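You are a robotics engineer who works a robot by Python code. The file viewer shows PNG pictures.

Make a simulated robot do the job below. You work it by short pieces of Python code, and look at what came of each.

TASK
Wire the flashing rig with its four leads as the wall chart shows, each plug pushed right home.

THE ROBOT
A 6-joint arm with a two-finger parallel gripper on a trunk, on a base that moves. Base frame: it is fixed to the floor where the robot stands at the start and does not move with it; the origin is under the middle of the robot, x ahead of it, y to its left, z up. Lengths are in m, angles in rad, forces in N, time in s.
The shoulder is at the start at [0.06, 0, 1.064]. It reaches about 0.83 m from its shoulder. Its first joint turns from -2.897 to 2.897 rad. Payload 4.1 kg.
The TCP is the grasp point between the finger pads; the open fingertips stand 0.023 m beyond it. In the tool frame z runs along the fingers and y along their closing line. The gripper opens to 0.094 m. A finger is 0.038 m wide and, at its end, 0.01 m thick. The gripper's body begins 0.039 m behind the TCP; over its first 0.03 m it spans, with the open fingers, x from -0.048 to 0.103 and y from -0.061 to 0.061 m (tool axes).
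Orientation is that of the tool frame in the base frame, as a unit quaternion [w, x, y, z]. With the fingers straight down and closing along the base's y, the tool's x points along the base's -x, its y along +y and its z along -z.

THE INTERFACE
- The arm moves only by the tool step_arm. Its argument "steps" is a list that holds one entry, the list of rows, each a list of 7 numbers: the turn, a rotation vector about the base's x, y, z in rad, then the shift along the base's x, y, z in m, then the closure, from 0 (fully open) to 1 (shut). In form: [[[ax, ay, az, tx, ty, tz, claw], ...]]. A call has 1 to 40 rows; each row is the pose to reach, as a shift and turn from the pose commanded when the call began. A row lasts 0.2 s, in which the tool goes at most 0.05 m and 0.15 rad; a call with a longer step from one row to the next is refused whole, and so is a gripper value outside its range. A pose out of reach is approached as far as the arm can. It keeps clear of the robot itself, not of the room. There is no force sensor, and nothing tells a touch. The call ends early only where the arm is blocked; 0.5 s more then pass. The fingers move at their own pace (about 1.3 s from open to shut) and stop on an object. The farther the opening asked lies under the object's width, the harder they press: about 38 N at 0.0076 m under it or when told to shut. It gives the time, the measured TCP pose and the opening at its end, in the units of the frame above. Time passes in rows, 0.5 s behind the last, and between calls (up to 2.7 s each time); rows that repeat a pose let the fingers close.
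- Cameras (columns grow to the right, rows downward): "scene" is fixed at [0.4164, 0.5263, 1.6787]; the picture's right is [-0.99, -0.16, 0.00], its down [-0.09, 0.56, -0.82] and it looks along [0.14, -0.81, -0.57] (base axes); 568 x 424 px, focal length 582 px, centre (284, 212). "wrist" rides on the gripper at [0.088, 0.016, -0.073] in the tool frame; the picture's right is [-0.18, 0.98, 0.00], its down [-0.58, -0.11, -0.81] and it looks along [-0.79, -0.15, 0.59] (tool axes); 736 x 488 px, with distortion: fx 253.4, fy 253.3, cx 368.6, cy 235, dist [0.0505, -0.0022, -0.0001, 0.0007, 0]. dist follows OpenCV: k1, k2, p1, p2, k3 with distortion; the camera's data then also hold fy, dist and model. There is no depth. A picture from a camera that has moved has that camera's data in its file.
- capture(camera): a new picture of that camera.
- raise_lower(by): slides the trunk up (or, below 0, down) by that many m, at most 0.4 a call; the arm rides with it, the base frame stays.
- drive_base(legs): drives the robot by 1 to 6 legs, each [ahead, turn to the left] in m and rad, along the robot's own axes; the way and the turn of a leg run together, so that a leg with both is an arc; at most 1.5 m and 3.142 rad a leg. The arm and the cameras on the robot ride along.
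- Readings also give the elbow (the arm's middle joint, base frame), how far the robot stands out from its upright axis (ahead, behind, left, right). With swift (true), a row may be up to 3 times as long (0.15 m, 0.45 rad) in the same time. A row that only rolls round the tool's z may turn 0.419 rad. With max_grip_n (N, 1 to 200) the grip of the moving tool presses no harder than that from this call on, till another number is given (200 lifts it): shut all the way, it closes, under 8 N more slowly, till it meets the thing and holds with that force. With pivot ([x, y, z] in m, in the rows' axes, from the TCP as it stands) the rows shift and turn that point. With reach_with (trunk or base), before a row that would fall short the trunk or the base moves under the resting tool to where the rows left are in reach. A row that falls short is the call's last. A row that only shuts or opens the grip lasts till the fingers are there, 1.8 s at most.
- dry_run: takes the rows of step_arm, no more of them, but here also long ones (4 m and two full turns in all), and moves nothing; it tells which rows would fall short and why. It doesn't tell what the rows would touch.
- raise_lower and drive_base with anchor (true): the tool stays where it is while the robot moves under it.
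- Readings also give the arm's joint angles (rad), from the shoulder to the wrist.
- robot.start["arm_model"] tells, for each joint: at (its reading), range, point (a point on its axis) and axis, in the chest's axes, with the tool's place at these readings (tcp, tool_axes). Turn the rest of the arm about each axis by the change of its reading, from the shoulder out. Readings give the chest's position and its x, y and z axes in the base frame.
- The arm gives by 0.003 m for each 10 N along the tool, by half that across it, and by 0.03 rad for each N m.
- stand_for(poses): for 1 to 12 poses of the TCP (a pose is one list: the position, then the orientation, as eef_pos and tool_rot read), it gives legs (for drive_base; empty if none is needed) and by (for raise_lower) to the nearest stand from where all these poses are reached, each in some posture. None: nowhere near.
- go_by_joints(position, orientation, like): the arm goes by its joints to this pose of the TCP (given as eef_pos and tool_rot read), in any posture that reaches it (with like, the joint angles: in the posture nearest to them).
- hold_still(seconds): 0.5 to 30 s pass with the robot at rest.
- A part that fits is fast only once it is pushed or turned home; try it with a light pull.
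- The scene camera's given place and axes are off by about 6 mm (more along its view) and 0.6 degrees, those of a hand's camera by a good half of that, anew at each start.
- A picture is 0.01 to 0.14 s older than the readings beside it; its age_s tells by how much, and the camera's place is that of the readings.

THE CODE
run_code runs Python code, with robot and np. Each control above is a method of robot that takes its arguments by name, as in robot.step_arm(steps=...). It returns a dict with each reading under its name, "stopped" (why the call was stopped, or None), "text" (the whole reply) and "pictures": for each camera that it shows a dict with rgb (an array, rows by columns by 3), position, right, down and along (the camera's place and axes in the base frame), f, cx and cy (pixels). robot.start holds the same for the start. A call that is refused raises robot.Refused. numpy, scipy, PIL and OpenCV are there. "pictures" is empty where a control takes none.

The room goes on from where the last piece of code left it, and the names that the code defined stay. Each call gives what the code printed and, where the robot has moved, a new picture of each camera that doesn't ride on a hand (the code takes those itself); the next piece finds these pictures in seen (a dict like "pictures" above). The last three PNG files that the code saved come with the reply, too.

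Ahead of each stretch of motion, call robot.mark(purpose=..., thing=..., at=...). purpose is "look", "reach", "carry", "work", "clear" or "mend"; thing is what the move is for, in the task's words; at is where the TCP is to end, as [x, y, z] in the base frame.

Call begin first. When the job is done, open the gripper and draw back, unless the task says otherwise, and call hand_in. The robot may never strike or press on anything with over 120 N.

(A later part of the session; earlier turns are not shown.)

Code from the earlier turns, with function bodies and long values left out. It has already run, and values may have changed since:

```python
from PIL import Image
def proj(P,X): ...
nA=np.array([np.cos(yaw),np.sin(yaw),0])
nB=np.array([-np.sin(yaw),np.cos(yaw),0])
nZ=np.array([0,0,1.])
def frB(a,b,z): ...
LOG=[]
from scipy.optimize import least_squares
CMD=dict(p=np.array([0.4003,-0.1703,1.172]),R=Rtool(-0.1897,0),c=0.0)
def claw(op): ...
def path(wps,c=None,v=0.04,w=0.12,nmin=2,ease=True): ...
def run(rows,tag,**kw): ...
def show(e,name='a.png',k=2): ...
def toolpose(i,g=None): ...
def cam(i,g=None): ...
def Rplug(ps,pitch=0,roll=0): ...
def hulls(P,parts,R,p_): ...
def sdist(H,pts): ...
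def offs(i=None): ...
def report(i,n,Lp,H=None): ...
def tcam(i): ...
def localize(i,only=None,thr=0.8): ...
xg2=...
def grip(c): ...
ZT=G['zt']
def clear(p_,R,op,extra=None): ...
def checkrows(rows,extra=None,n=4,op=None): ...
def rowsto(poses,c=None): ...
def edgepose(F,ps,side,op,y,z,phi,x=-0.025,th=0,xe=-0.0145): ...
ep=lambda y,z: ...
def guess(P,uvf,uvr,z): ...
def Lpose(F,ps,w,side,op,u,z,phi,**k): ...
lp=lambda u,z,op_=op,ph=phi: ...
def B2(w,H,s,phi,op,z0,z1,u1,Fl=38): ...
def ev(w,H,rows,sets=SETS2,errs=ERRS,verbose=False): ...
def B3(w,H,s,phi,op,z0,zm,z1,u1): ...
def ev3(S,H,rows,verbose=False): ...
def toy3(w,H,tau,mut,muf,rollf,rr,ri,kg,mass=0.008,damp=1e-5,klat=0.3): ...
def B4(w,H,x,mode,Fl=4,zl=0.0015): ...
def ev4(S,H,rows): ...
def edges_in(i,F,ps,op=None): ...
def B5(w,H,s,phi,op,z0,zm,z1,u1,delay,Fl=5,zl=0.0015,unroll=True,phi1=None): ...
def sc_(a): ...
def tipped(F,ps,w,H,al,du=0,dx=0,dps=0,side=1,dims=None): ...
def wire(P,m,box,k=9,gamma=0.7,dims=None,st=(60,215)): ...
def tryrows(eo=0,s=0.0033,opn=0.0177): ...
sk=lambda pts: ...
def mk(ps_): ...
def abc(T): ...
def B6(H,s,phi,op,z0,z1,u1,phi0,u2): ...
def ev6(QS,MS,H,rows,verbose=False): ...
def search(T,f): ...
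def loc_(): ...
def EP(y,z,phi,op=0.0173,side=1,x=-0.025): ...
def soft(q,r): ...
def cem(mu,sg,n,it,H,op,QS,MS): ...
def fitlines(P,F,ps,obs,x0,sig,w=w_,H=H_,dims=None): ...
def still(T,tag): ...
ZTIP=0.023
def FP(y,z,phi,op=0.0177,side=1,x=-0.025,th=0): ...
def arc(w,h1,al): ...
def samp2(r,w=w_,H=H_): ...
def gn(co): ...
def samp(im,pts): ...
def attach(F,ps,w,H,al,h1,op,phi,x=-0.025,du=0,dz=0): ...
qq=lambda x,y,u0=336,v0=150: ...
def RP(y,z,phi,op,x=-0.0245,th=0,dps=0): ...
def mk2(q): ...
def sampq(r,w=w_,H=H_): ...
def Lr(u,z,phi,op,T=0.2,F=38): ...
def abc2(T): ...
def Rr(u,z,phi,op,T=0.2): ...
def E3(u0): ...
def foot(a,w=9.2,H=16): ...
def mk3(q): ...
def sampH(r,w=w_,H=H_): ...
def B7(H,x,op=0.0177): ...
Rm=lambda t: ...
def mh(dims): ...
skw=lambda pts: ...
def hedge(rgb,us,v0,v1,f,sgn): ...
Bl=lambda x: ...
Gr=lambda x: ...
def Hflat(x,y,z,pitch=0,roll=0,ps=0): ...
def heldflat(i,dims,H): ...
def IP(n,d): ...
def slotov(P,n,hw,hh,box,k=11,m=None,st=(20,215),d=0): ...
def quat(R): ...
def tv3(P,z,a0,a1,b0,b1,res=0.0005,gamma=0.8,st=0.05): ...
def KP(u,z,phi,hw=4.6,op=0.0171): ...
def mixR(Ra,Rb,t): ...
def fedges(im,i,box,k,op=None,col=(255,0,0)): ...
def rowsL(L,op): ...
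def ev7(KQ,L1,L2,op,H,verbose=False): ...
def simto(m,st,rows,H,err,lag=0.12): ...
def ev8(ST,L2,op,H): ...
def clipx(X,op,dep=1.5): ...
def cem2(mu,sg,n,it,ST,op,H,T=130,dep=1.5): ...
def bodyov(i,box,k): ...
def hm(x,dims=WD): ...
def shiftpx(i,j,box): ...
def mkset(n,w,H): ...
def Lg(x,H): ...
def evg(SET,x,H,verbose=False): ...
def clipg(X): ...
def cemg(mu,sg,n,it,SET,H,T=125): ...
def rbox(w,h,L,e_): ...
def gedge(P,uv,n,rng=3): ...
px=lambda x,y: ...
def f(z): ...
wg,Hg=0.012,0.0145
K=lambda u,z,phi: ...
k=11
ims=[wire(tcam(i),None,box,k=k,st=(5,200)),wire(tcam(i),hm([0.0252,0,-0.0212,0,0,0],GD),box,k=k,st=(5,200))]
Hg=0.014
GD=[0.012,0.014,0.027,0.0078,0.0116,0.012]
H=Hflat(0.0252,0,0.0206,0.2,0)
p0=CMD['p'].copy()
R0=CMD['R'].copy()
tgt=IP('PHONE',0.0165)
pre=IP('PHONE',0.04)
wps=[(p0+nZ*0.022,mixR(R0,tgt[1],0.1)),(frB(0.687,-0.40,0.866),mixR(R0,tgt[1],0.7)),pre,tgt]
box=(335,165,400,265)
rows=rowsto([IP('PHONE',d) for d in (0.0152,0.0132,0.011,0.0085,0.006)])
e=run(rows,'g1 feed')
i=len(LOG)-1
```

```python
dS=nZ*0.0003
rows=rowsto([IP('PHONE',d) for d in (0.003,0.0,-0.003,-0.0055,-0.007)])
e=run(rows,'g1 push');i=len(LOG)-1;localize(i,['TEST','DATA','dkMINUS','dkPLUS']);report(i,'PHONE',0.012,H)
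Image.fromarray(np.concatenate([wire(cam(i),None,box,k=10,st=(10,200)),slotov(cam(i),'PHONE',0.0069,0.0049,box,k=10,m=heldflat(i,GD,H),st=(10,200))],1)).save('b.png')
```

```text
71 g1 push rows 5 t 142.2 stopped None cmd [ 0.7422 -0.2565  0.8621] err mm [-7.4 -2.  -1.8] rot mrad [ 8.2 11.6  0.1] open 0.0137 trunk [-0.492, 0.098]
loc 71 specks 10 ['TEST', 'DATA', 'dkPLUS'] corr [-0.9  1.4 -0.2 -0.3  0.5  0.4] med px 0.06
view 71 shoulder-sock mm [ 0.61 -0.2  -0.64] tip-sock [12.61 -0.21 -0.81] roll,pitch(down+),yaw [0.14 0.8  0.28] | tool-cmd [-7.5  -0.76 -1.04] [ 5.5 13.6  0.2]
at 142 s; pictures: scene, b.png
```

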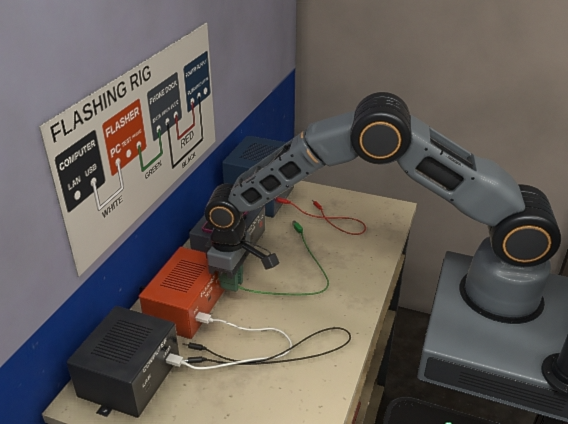

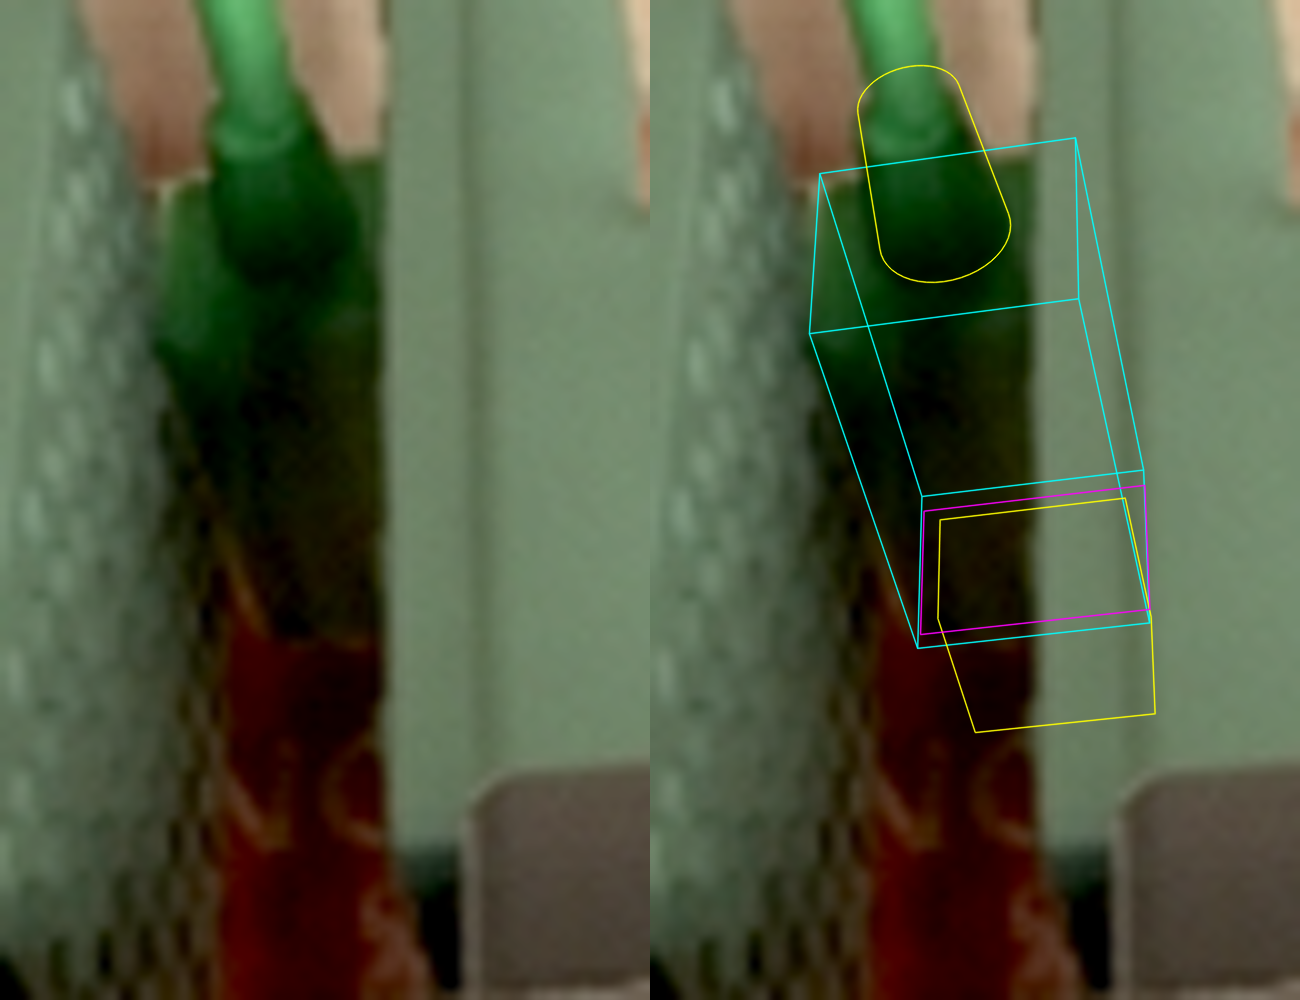

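```python
rows=rowsto([IP('PHONE',d) for d in (-0.0088,-0.0088,-0.005,-0.001,0.0009)])
e=run(rows,'g1 home+pull');i=len(LOG)-1;localize(i,['TEST','DATA','dkMINUS','dkPLUS']);report(i,'PHONE',0.012,H)
print(shiftpx(71,i,(357,233,373,262)),shiftpx(71,i,(347,170,372,200)))
S=dict(cam('S'),rgb=LOG[i]['S']['rgb'])
im=tv3(S,ZT+0.007,0.62,0.76,-0.72,-0.48,res=0.00025,st=0.02)
Image.fromarray(im).save('a.png')
box=(280,212,320,248);m=tipped(frB(xg2[0],xg2[1],ZT),xg2[3],wg,Hg,0,dims=GD)
S0_=dict(cam('S'),rgb=LOG[62]['S']['rgb'])
Image.fromarray(np.concatenate([wire(S0_,m,box,k=18,st=(10,215)),wire(S,m,box,k=18,st=(10,215))],1)).save('b.png')
```

```text
72 g1 home+pull rows 5 t 143.4 stopped None cmd [ 0.7343 -0.2565  0.8621] err mm [ 0.2 -2.2 -2.3] rot mrad [ 9.3 -0.4  2.1] open 0.0137 trunk [-0.492, 0.098]
loc 72 specks 11 ['TEST', 'DATA', 'dkPLUS'] corr [-0.8  0.4 -0.2 -0.2  0.2  0. ] med px 0.12
view 72 shoulder-sock mm [ 0.73 -0.21 -0.73] tip-sock [12.73 -0.2  -0.73] roll,pitch(down+),yaw [ 0.25 -0.01  0.33] | tool-cmd [ 0.23 -0.86 -1.49] [ 7.3 -0.6  1. ]
(array([-0.04,  0.19], dtype=float32), 0.984) (array([-0.1 ,  0.15], dtype=float32), 0.992)
at 143 s; pictures: scene, a.png, b.png
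```

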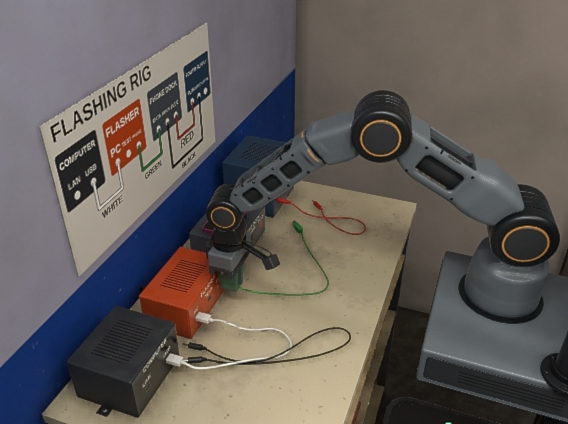

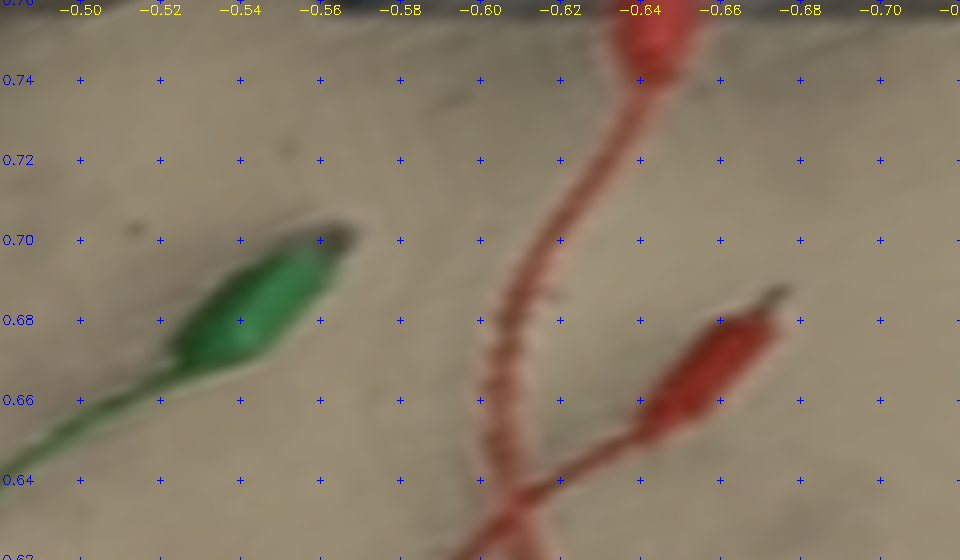

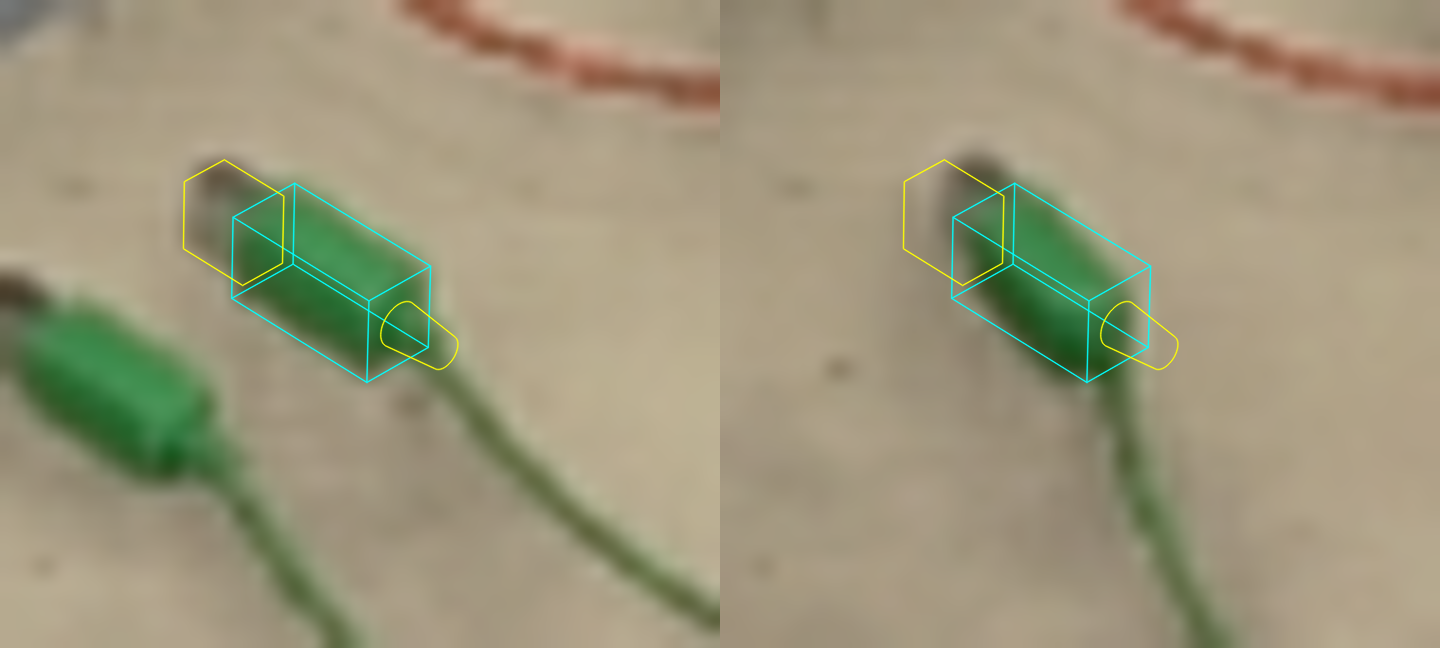

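```python
acc=np.mean([robot.capture(camera='scene')['pictures']['scene']['rgb'].astype(float) for _ in range(6)],0);S=dict(cam('S'),rgb=acc)
box=(286,216,310,240)
ims=[wire(S,None,box,k=24,st=(10,200))]+[wire(S,tipped(frB(0.6915,-0.553,ZT),-47,w,h,0,dims=d_),box,k=24,st=(10,200)) for w,h,d_ in((wg,Hg,GD),(Hg,wg,[Hg,wg,0.027,0.0116,0.0078,0.012]))]
Image.fromarray(np.concatenate(ims,1)).save('b.png')
for sd in(1,-1):
    F1=frB(0.6915,-0.553,ZT);ps1=-47
    for nm,(y,z,ph,op) in dict(look=(1.6,27,27,0.024),press=(1.2,11.6,27,0.0165),end=(17,8,14.5,0.0165)).items():
        p_,R=edgepose(F1,ps1,sd,op,sd*y*1e-3,z*1e-3,ph);c=clear(p_,R,op);print(sd,nm,[(k_,round(1000*v,1)) for k_,v in sorted(c.items(),key=lambda t:t[1])[:4]])
```

```text
1 look [(('fingers', 'bench'), 11.6), (('rail', 'bench'), 50.5), (('rail', 'ps'), 60.6), (('rail', 'dock'), 67.0)]
1 press [(('fingers', 'bench'), -0.4), (('rail', 'bench'), 36.8), (('rail', 'ps'), 59.5), (('block', 'bench'), 61.2)]
1 end [(('fingers', 'bench'), 1.4), (('rail', 'dock'), 30.7), (('block', 'ps'), 43.7), (('rail', 'bench'), 51.4)]
-1 look [(('rail', 'dock'), -7.5), (('fingers', 'bench'), 11.6), (('block', 'dock'), 14.5), (('fingers', 'dock'), 25.5)]
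-1 press [(('rail', 'dock'), -9.3), (('fingers', 'bench'), -0.4), (('block', 'dock'), 10.8), (('fingers', 'dock'), 30.1)]
-1 end [(('fingers', 'bench'), 1.4), (('rail', 'dock'), 14.3), (('block', 'ps'), 32.9), (('block', 'dock'), 45.5)]
at 143 s; pictures: b.png
```

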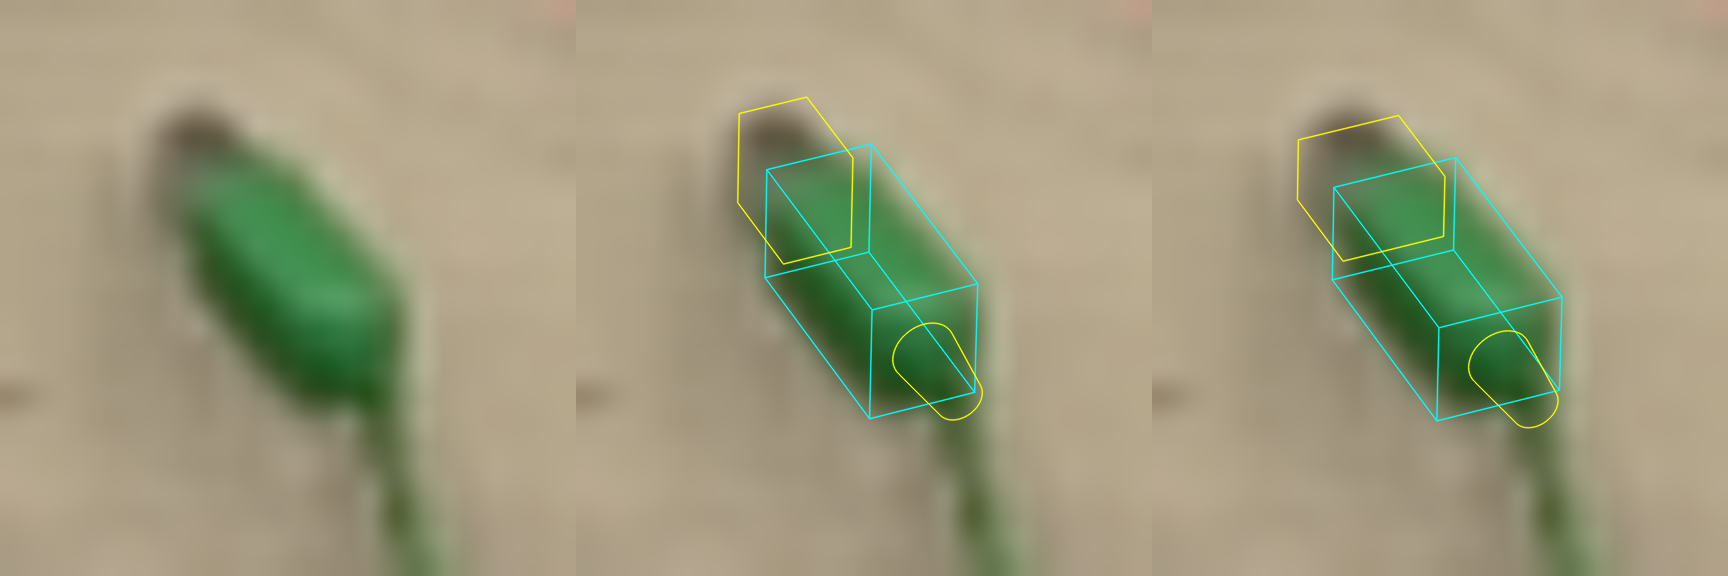

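```python
r=np.random.default_rng(12);SG2=[]
for _ in range(24):
    q=sampH(r,0.012,0.0141);q.update(mut=r.uniform(0.33,0.9),muf=r.uniform(0.45,1.2),er=(r.normal(0.0002,0.0006),r.normal(0,0.0005)),eo=r.normal(0,0.0002),rf=0,tau=r.uniform(3,30));m=mk3(q);m.qpos_spring[2]=-np.pi/2*min(1,5.5/q['tau']);SG2.append((q,m))
x0=np.array([4.6,11.4,27,3,11.2,25,7.6,9.3,20.3,10.8,8,14.5,16.9])
for op in(15.9,16.3,16.9):
    x=x0.copy();x[-1]=op;print(op,evg(SG2,x,0.0141,op==16.3))
x0[-1]=16.3
mug2,_=cemg(x0,np.array([.5,.4,1.5,1,.6,2,1.2,.8,2.5,1.2,.8,3,.4]),20,4,SG2,0.0141,T=90)
```

```text
15.9 0.9833333333333334
1.0 0.71 1.16 [0, 3, 12, 23, 34, 45, 56, 61, 64] rel 78 op 15.3 dep 2.7 lag 2.9
1.0 0.67 0.98 [0, 3, 12, 22, 33, 44, 63, 61, 64] rel 79 op 14.9 dep 2.4 lag 2.7
1.0 0.83 1.17 [0, 4, 13, 24, 35, 46, 56, 63, 67] rel 81 op 14.4 dep 2.3 lag 2.7
0.6 0.59 1.05 [0, 2, 12, 23, 35, 46, 66, 61, 61] rel 76 op 16.1 dep 3.1 lag 3.9
1.0 0.36 0.46 [0, 5, 15, 26, 50, 55, 66, 77, 80] rel 94 op 14.6 dep 1.3 lag 3.0
0.6 0.58 0.75 [0, 3, 13, 24, 35, 46, 55, 59, 61] rel 75 op 16.0 dep 2.4 lag 2.7
1.0 0.49 0.63 [0, 3, 12, 22, 32, 43, 55, 60, 64] rel 78 op 14.9 dep 1.3 lag 2.6
0.6 0.86 0.81 [0, 3, 12, 23, 34, 44, 57, 60, 61] rel 75 op 15.9 dep 1.7 lag 2.8
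0.6 0.53 1.04 [0, 3, 13, 24, 35, 46, 54, 59, 59] rel 74 op 16.3 dep 2.0 lag 2.5
0.6 0.72 0.81 [0, 4, 13, 24, 35, 46, 61, 58, 59] rel 73 op 15.7 dep 1.9 lag 2.1
0.6 0.5 0.85 [0, 3, 14, 25, 36, 49, 55, 59, 59] rel 73 op 16.7 dep 2.9 lag 3.1
0.6 0.71 0.72 [0, 4, 13, 24, 35, 46, 64, 58, 60] rel 74 op 15.9 dep 2.2 lag 2.6
1.0 0.78 1.1 [0, 4, 14, 25, 36, 47, 56, 60, 62] rel 77 op 15.6 dep 3.2 lag 3.0
1.0 0.45 0.89 [0, 3, 13, 23, 34, 50, 55, 60, 62] rel 76 op 15.4 dep 2.2 lag 2.3
1.0 0.69 0.57 [0, 2, 11, 22, 33, 44, 63, 61, 74] rel 88 op 13.8 dep 1.9 lag 3.6
1.0 0.75 1.15 [0, 3, 14, 26, 37, 49, 67, 62, 62] rel 77 op 16.2 dep 3.3 lag 3.6
1.0 0.52 1.04 [0, 3, 13, 23, 34, 45, 56, 60, 62] rel 76 op 15.6 dep 2.1 lag 2.7
0.6 0.42 0.8 [0, 3, 13, 24, 35, 54, 55, 59, 60] rel 74 op 15.8 dep 2.6 lag 2.8
1.0 0.4 0.48 [0, 4, 14, 25, 36, 51, 56, 60, 75] rel 90 op 13.9 dep 1.3 lag 2.5
1.0 0.42 1.19 [0, 3, 13, 24, 34, 57, 57, 61, 62] rel 77 op 15.6 dep 2.4 lag 2.9
1.0 0.38 1.16 [0, 3, 13, 24, 35, 52, 57, 61, 62] rel 76 op 15.9 dep 2.8 lag 3.2
1.0 0.68 0.99 [0, 4, 13, 24, 35, 46, 61, 64, 67] rel 82 op 15.1 dep 1.5 lag 2.3
0.6 0.55 0.84 [0, 3, 13, 25, 36, 47, 58, 61, 61] rel 76 op 16.0 dep 3.0 lag 3.6
0.6 0.46 1.16 [0, 3, 13, 24, 36, 55, 55, 61, 61] rel 76 op 15.9 dep 3.2 lag 3.5
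16.3 0.8333333333333334
16.9 0.7000000000000001
0.83 0.83 1.0 [4.9, 11.4, 26.8, 3.5, 11.2, 24.7, 7.7, 9.2, 20.0, 10.9, 8.3, 15.4, 15.9]
0.93 0.84 1.0 [4.7, 11.2, 27.1, 2.7, 11.2, 26.2, 8.7, 8.9, 19.8, 10.9, 8.8, 16.8, 15.8]
0.98 0.87 1.0 [4.7, 11.5, 27.1, 2.6, 11.2, 25.9, 8.6, 8.6, 19.9, 11.7, 8.8, 16.3, 15.7]
1.0 0.9 1.0 [4.9, 11.6, 26.5, 3.3, 10.8, 25.8, 8.5, 8.0, 19.3, 11.9, 8.5, 15.5, 15.7]
at 143 s; pictures: none, as the robot has not moved
```

```python
F1=frB(0.6915,-0.553,ZT+0.007);ps1=-47.;SD=1;o=(frB(-0.001,-0.0018,0.0003),np.eye(3))
tgt=FP(1.4,26,27,op=0.023,side=SD);up=FP(1.4,52,27,op=0.023,side=SD)
p0=CMD['p'].copy();R0=CMD['R'].copy();c_open=claw(0.023)
save=dict(CMD);CMD['c']=c_open
wps=[(p0+nZ*0.024-nA*0.006,R0),(frB(0.698,-0.33,0.897),mixR(R0,tgt[1],0.25)),(frB(0.668,-0.49,0.885),mixR(R0,tgt[1],0.85)),up,tgt]
rows=path(wps,v=0.042,w=0.125)
checkrows(rows,op=0.023,n=6);CMD.update(save)
print(len(rows));print(robot.dry_run(steps=[[[float(x) for x in r_] for r_ in rows]])['text'][:200])
robot.mark(purpose='clear',thing='green lead plug in FLASHER PHONE',at=[float(x) for x in wps[0][0]])
e=run([grip(c_open)()],'g1 release')
assert e['r']['opening']>0.020
robot.mark(purpose='reach',thing='green lead, second plug',at=[float(x) for x in tgt[0]])
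e=run(rows,'to g2');i=len(LOG)-1;localize(i);edges_in(i,F1,ps1)
show(e)
P=cam(i);box=(320,125,400,235);m=tipped(F1,ps1,wg,Hg,0,dims=GD)
Image.fromarray(np.concatenate([wire(P,None,box,k=9,st=(10,215)),fedges(wire(P,m,box,k=9,st=(10,215)),i,box,9)],1)).save('b.png')
```

```text
clearance mm [(('fingers', 'flash'), 8.0), (('fingers', 'bench'), 10.7), (('rail', 'flash'), 27.7), (('block', 'flash'), 34.7), (('fingers', 'dock'), 39.1), (('rail', 'dock'), 42.6)]
12
every row is in reach
73 g1 release rows 1 t 144.1 stopped None cmd [ 0.7343 -0.2565  0.8621] err mm [-1.5 -1.2 -0.4] rot mrad [ 9.3 -0.4  2.1] open 0.0227 trunk [-0.492, 0.098]
74 to g2 rows 12 t 147.3 stopped None cmd [ 0.6613 -0.5461  0.8418] err mm [-1.6 -1.2 -1. ] rot mrad [ 4.1 -2.7 -4.2] open 0.0227 trunk [-0.492, 0.098]
loc 74 specks 7 ['dkMINUS', 'dkPLUS'] corr [-0.2 -0.4  1.3 -0.8  0.  -0.1] med px 0.12
left [array([-7.17,  1.52, 25.26]), array([-29.17,   1.6 ,  25.31])]
right [array([ -7.26, -18.64,  14.83]), array([-29.26, -18.56,  14.88])]
at 147 s; pictures: scene, a.png, b.png
```

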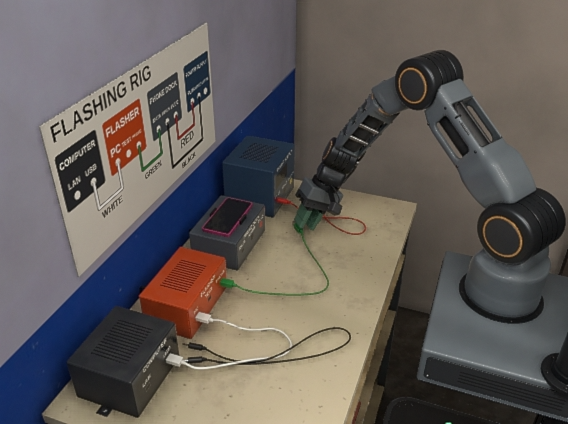

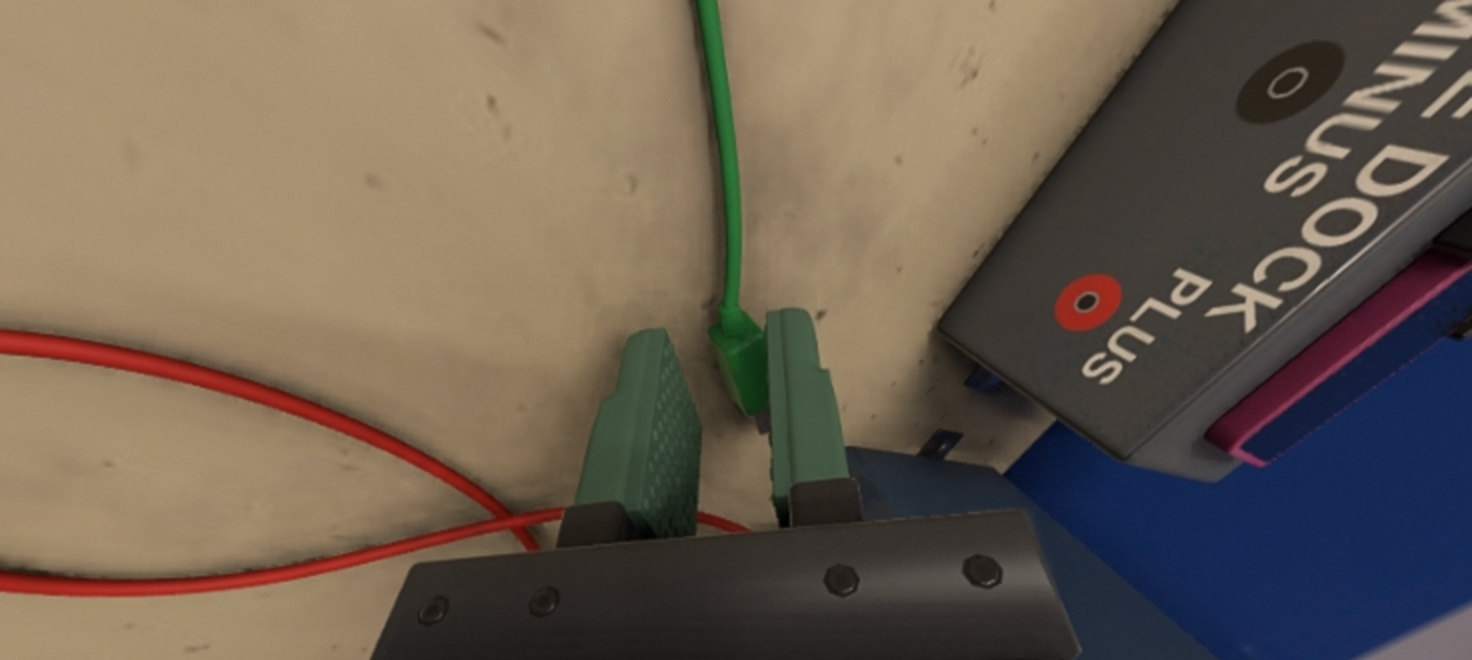

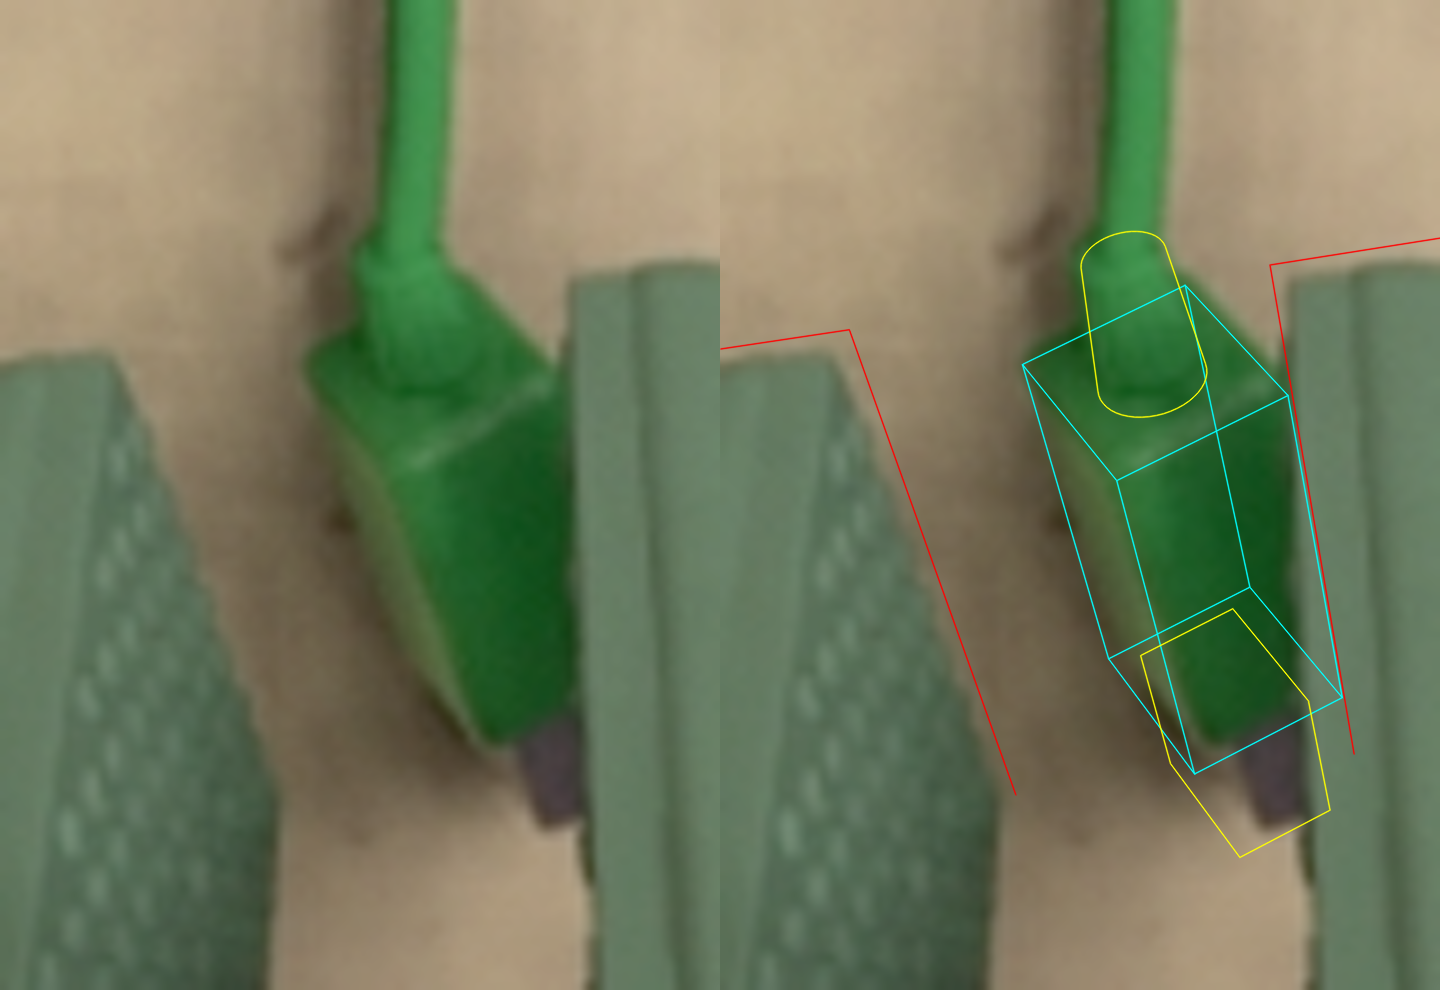

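```python
def fitsil(P,F,ps,sil,inner,w=0.012,h=0.0144,L=0.0269):
    def f(z):
        lat,dx,dps=z*[0.003,0.003,4]
        Rp=Rplug(ps+dps);c=np.r_[F[:2],ZT+h/2]+Rp[:,1]*lat+Rp[:,0]*dx
        d=sdist(hulls(P,[rbox(w,h,L,0.001)],Rp,c)[0],np.array(sil))
        pa,pb=proj(P,c+Rp@np.array([-L+.0003,-w/2,h/2-.0003])),proj(P,c+Rp@np.array([-L+.0003,w/2,h/2-.0003]));u=(pb-pa)/np.linalg.norm(pb-pa)
        return np.r_[d/0.3,[np.cross(u,q-pa)/0.4 for q in inner],z]
    s_=least_squares(f,np.zeros(3));x=s_.x*[0.003,0.003,4];print(np.round(x*[1e3,1e3,1],2),np.round(s_.fun,1));Rp=Rplug(ps+x[2]);return F+Rp[:,1]*x[0]+Rp[:,0]*x[1],ps+x[2]
i=74;P=cam(i)
sil=[px(*p_) for p_ in[(310,385),(338,465),(368,550),(398,635),(425,672),(460,715),(510,741),(545,722),(570,708),(485,296),(515,326),(545,358),(322,341),(350,326)]]
inner=[px(*p_) for p_ in[(425,461),(480,426),(535,390)]]
Fn,psn=fitsil(P,F1,ps1,sil,inner);box=(345,140,395,225)
Image.fromarray(np.concatenate([wire(P,None,box,k=12,st=(10,215)),wire(P,tipped(Fn,psn,wg,0.0144,0,dims=[0.012,0.0144,0.0269,0.0078,0.0116,0.012]),box,k=12,st=(10,215))],1)).save('b.png')
```

```text
[ 1.05 -1.56  2.07] [ 1.5  1.1  0.6  0.1  0.  -0.7  0.9  1.   0.9  0.5  1.   1.1  0.8  0.9  2.   0.6 -1.1  0.3 -0.5  0.5]
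at 147 s; pictures: b.png
```

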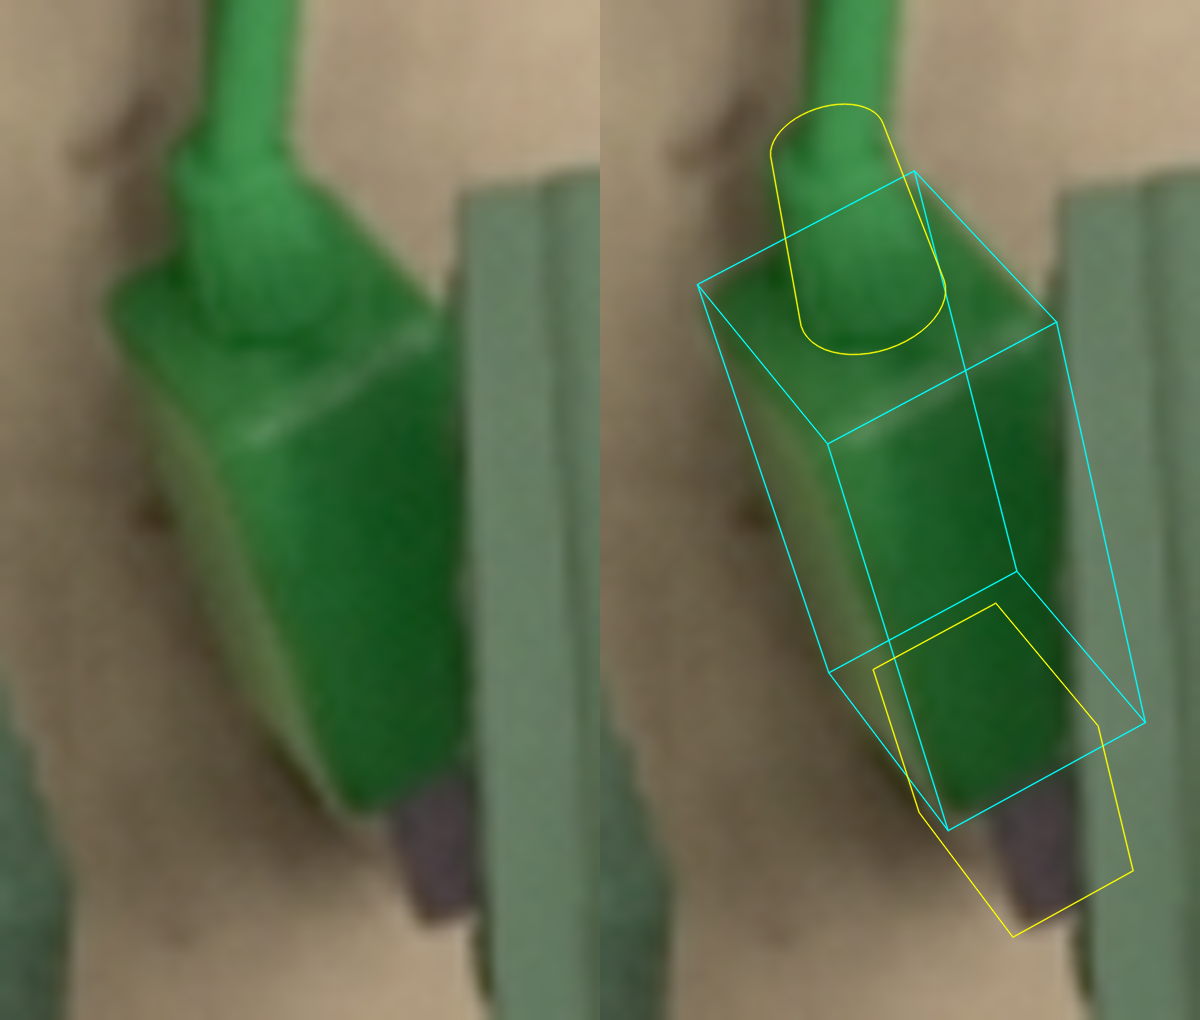

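```python
F1,ps1=Fn,psn;o=offs(74)
K=lambda u,z,phi:FP(6.0+u,z,phi,op=0.0162,side=SD)
poses=[K(-4.9,23,27),K(-4.9,20.5,27),K(-4.9,18.5,27),K(-4.9,16.7,27),K(-4.9,14.8,27),K(-4.9,12.8,27),K(-4.9,11.6,27),K(-4.1,11.4,27),K(-2.9,11.3,27)]
rows=rowsto(poses,c=claw(0.0162));checkrows(rows,op=0.0162)
robot.mark(purpose='work',thing='green lead, second plug: roll it flat',at=[float(x) for x in K(11,8,14.5)[0]])
e=run(rows,'g2 top');i=len(LOG)-1;localize(i);edges_in(i,F1,ps1)
P=cam(i);box=(330,145,395,240);m=tipped(F1,ps1,wg,Hg,1,dims=GD,side=SD)
Image.fromarray(np.concatenate([wire(P,None,box,k=10,st=(10,215)),fedges(wire(P,m,box,k=10,st=(10,215)),i,box,10)],1)).save('b.png')
```

```text
clearance mm [(('fingers', 'bench'), -0.1), (('rail', 'bench'), 37.3), (('rail', 'dock'), 56.8), (('rail', 'ps'), 59.8)]
75 g2 top rows 9 t 149.3 stopped None cmd [ 0.6648 -0.543   0.8294] err mm [-2.  -2.1  3.1] rot mrad [ 3.3 -4.  -2.4] open 0.0158 trunk [-0.492, 0.098]
loc 75 specks 9 ['dkMINUS', 'dkPLUS'] corr [-0.4  0.   0.8 -0.5  0.3  0.1] med px 0.04
left [array([-5.34,  2.13, 14.67]), array([-27.34,   2.09,  14.62])]
right [array([ -5.29, -11.95,   7.5 ]), array([-27.29, -11.99,   7.45])]
at 149 s; pictures: scene, b.png
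```

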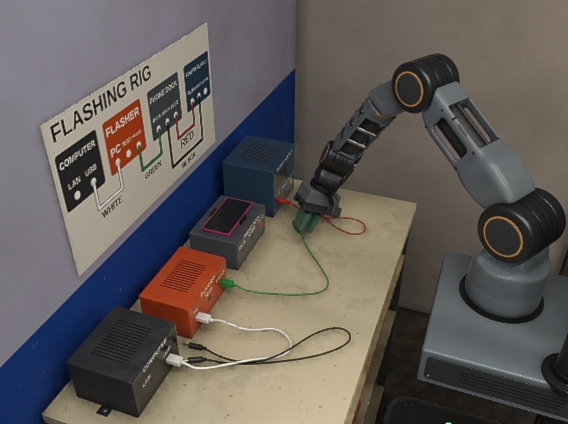

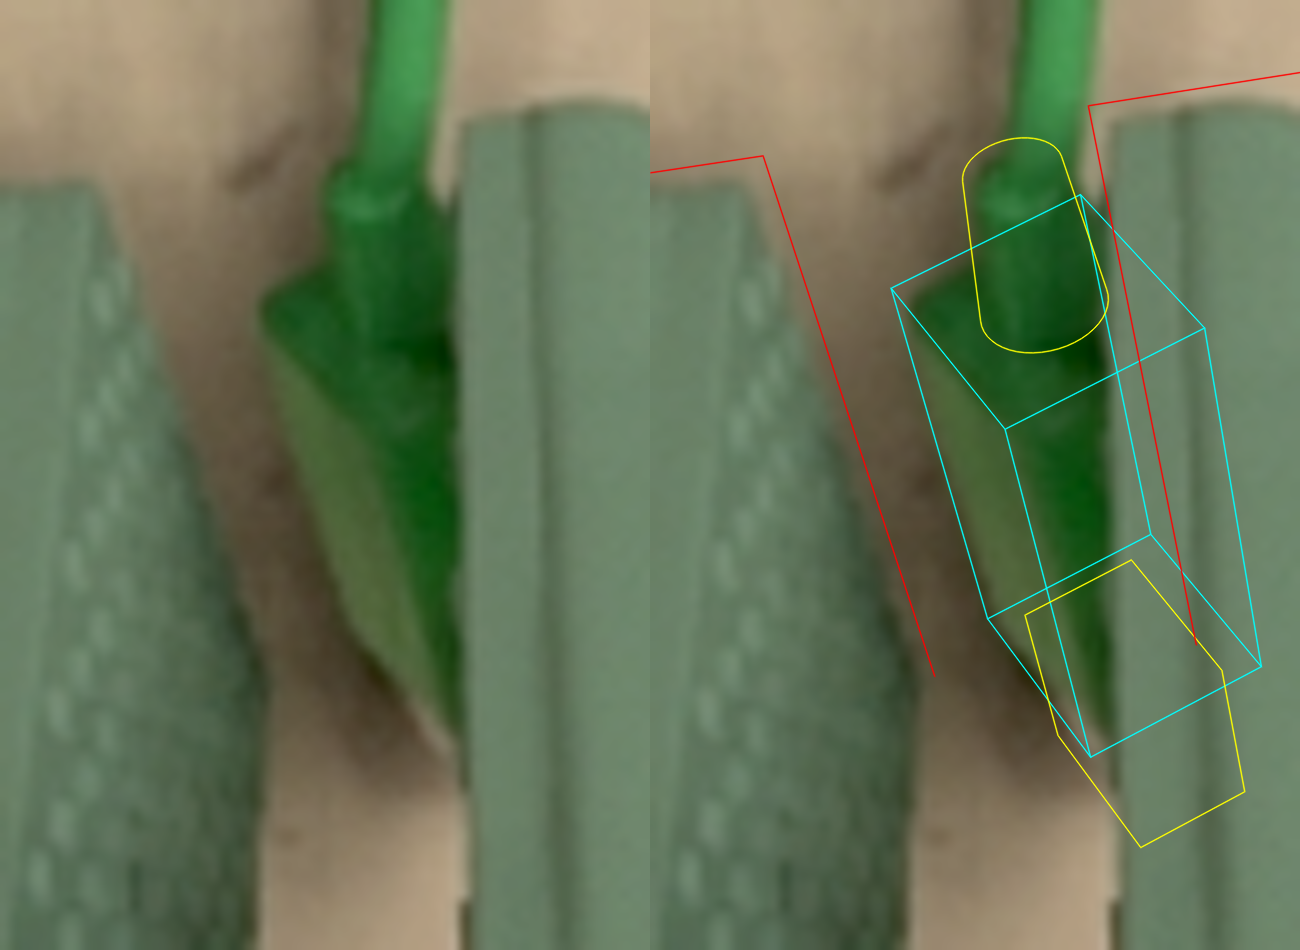

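```python
poses=[K(-1.1,11.3,26.7),K(0.9,11.2,26.3),K(3.0,11.1,25.6)]
e=run(rowsto(poses),'g2 tip');i=len(LOG)-1;localize(i);edges_in(i,F1,ps1)
P=cam(i);box=(330,145,395,240);m=tipped(F1,ps1,wg,Hg,34,dims=GD,side=SD)
Image.fromarray(np.concatenate([wire(P,None,box,k=10,st=(10,215)),fedges(wire(P,m,box,k=10,st=(10,215)),i,box,10)],1)).save('b.png')
```

```text
76 g2 tip rows 3 t 150.2 stopped None cmd [ 0.6693 -0.5386  0.8296] err mm [-1.9 -2.3  2.8] rot mrad [ 7.3 -7.3  2.4] open 0.0163 trunk [-0.492, 0.098]
loc 76 specks 8 ['dkMINUS', 'dkPLUS'] corr [-0.9 -0.1 -0.2  0.1 -0.2  0.6] med px 0.17
left [array([-5.25,  9.56, 14.63]), array([-27.25,   9.45,  14.58])]
right [array([-5.16, -5.11,  7.52]), array([-27.16,  -5.22,   7.46])]
at 150 s; pictures: scene, b.png
```

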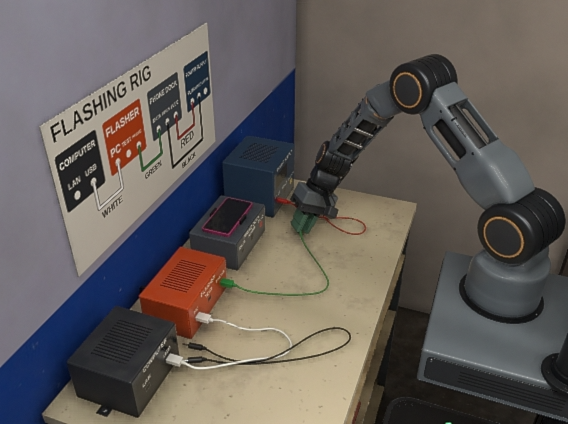

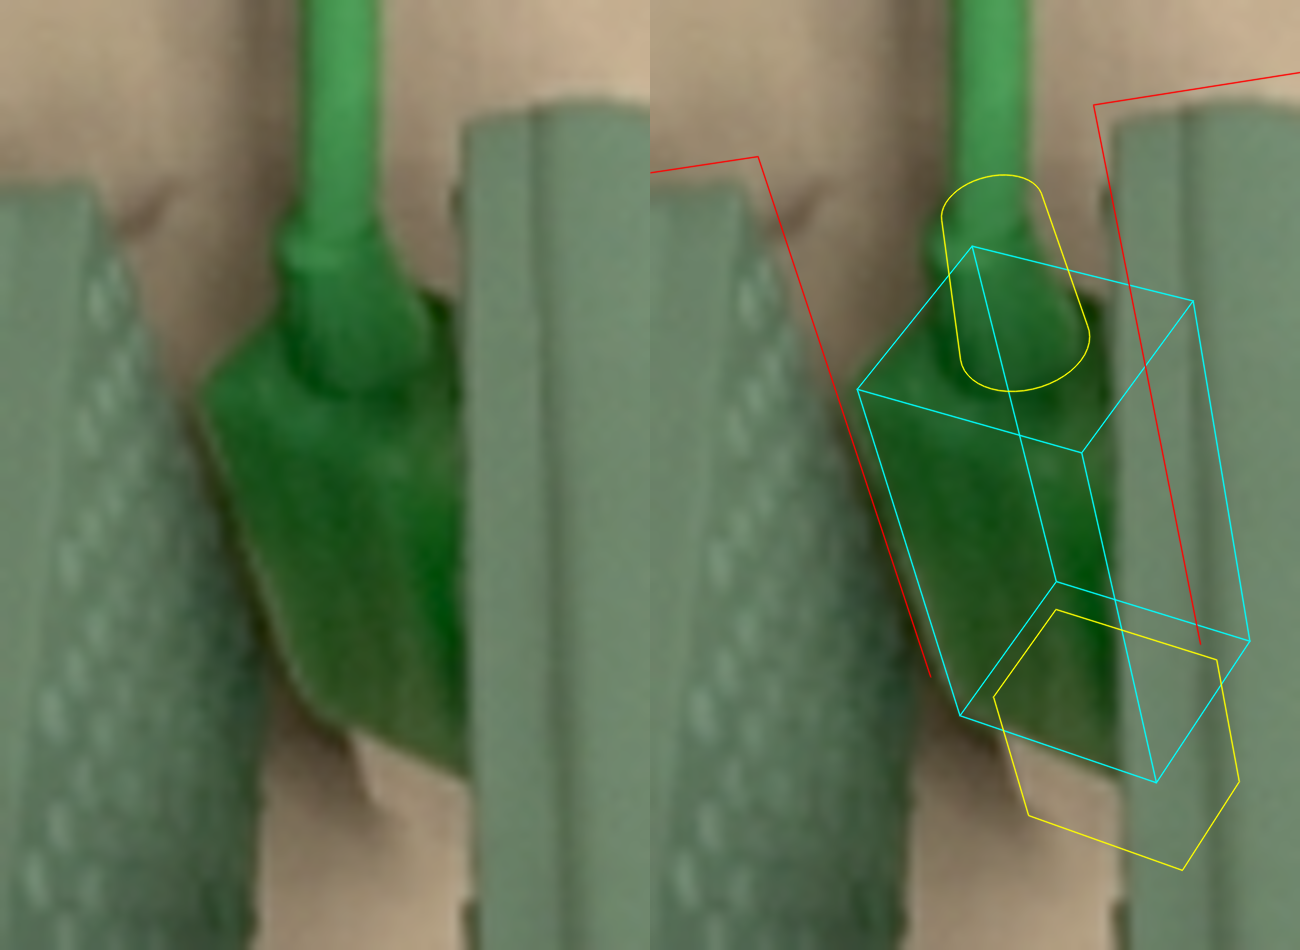

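```python
L2m=[(5.7,9.9,23),(8.1,8.8,20),(10.2,8.4,17.3),(11.3,8.1,15)]
e=run(rowsto([K(*l) for l in L2m]),'g2 tip2');i=len(LOG)-1;localize(i);edges_in(i,F1,ps1)
P=cam(i);box=(330,145,395,245);m=tipped(F1,ps1,wg,Hg,66,du=-0.0018,dims=GD,side=SD)
Image.fromarray(np.concatenate([wire(P,None,box,k=10,st=(10,215)),fedges(wire(P,m,box,k=10,st=(10,215)),i,box,10)],1)).save('b.png')
```

```text
77 g2 tip2 rows 4 t 151.4 stopped None cmd [ 0.6776 -0.5302  0.8295] err mm [-1.3 -3.2  4.6] rot mrad [ 0.6 -8.3 -5.7] open 0.0164 trunk [-0.492, 0.098]
loc 77 specks 8 ['dkPLUS'] corr [ 0.   0.2  0.4 -1.1 -0.  -0.1] med px 0.09
left [array([-4.48, 15.66, 12.91]), array([-26.48,  15.68,  12.78])]
right [array([-4.47, -0.18,  8.66]), array([-26.47,  -0.16,   8.53])]
at 151 s; pictures: scene, b.png
```

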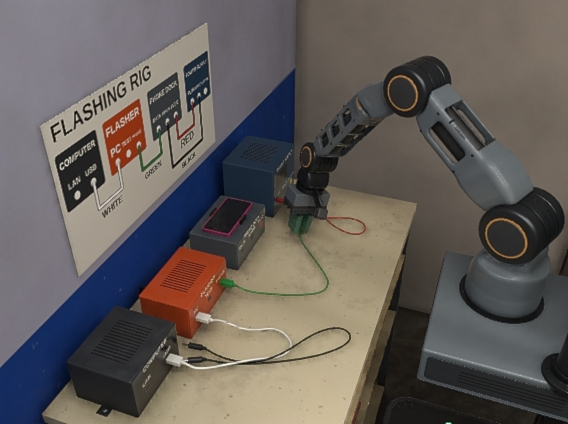

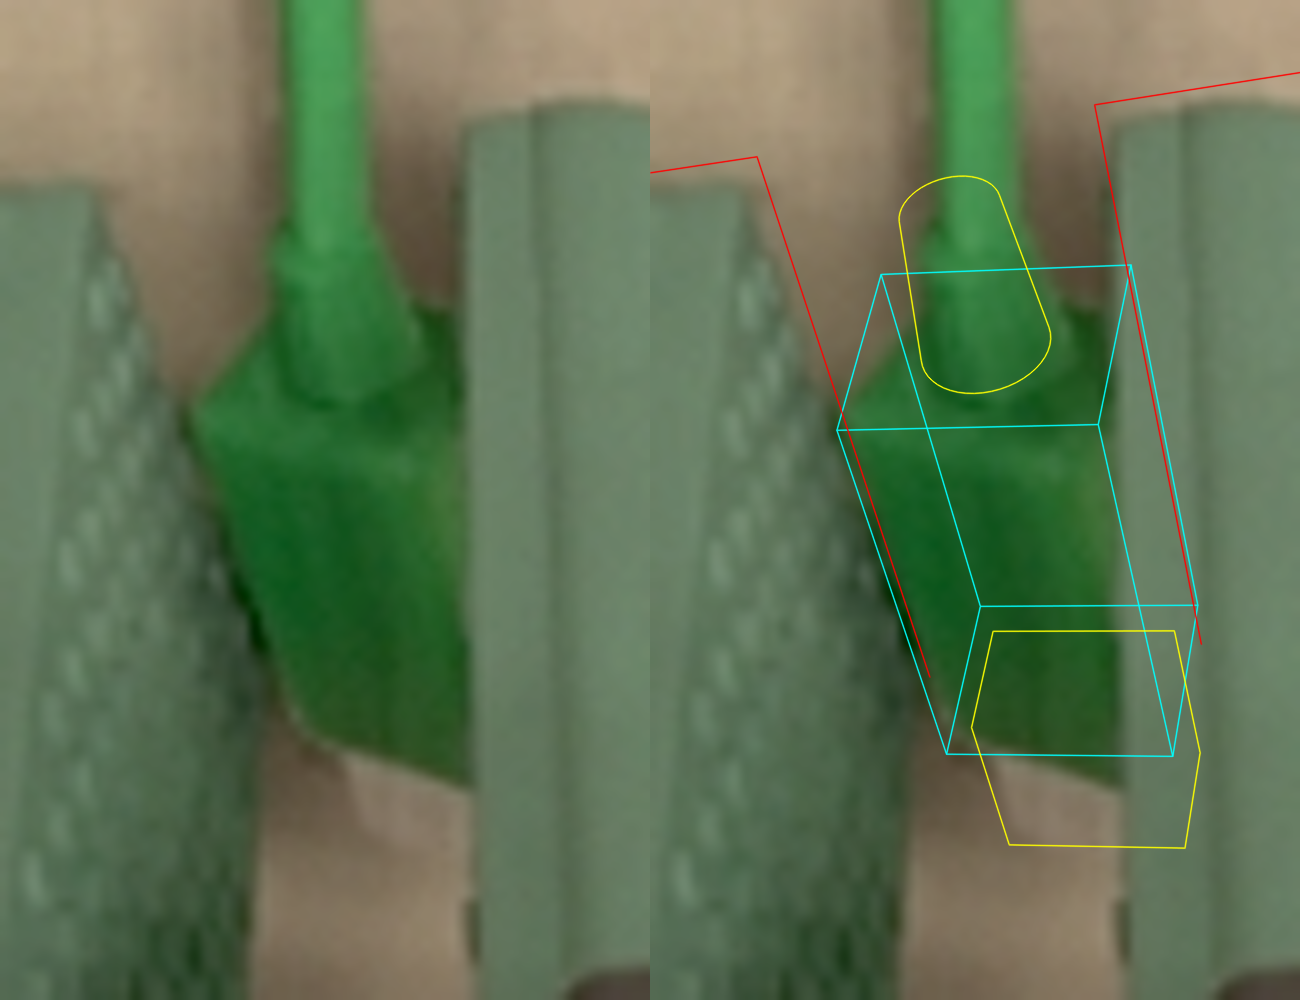

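```python
i=77;P=cam(i);px2=lambda x,y:np.array((330+x/10-.5,145+y/10-.5))
sil=[px2(*p_) for p_ in[(205,392),(235,357),(265,322),(422,305),(450,313),(200,445),(240,567),(270,645),(293,705),(335,747),(400,769),(462,789)]]
def fitroll(i,F,ps,sil,x0,w=0.012,h=0.0144,L=0.0269,side=1):
    P=cam(i);sig=np.array([10,0.004,0.003,4,1,0.0003])
    def model(x):
        m=tipped(F,ps,w,h,x[0],x[1],x[2],x[3],side=side,dims=[w,h,L,0.0078,0.0116,0.012]);return m[0],Rplug(ps+x[3],x[4],-side*x[0]),m[2]+nZ*x[5]
    def f(z):
        m=model(x0+z*sig);return np.r_[sdist(hulls(P,[rbox(w,h,L,0.001)],m[1],m[2])[0],np.array(sil))/0.3,z]
    s_=least_squares(f,np.zeros(6));x=x0+s_.x*sig;print(np.round(x*[1,1e3,1e3,1,1,1e3],1),np.round(s_.fun,1));m=model(x)
    R,p_=toolpose(i);op=LOG[i]['r']['opening']
    for nm,sg in(('left',1),('right',-1)): print(nm,'edge in plug frame',[np.round(1000*(m[1].T@(p_+R@np.array([xx,sg*op/2,ZTIP])-m[2])),2) for xx in(-0.019,0.002)])
    return x,m
x,m=fitroll(77,F1,ps1,sil,np.array([47,0.002,0,0,0,0]));box=(340,155,390,240)
Image.fromarray(np.concatenate([wire(P,None,box,k=12,st=(10,215)),fedges(wire(P,m,box,k=12,st=(10,215)),i,box,12)],1)).save('b.png')
```

```text
[44.2  2.   1.1  0.4  1.3  0.2] [ 0.4  0.1 -0.2  0.7  0.3  0.   0.7 -0.3 -1.1  0.8  0.7  0.4 -0.3  0.   0.4  0.1  1.3  0.6]
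left edge in plug frame [array([-5.41,  2.53,  7.34]), array([-26.4 ,   2.39,   7.71])]
right edge in plug frame [array([-5.6 , -5.87, -6.74]), array([-26.6 ,  -6.  ,  -6.37])]
at 151 s; pictures: b.png
```

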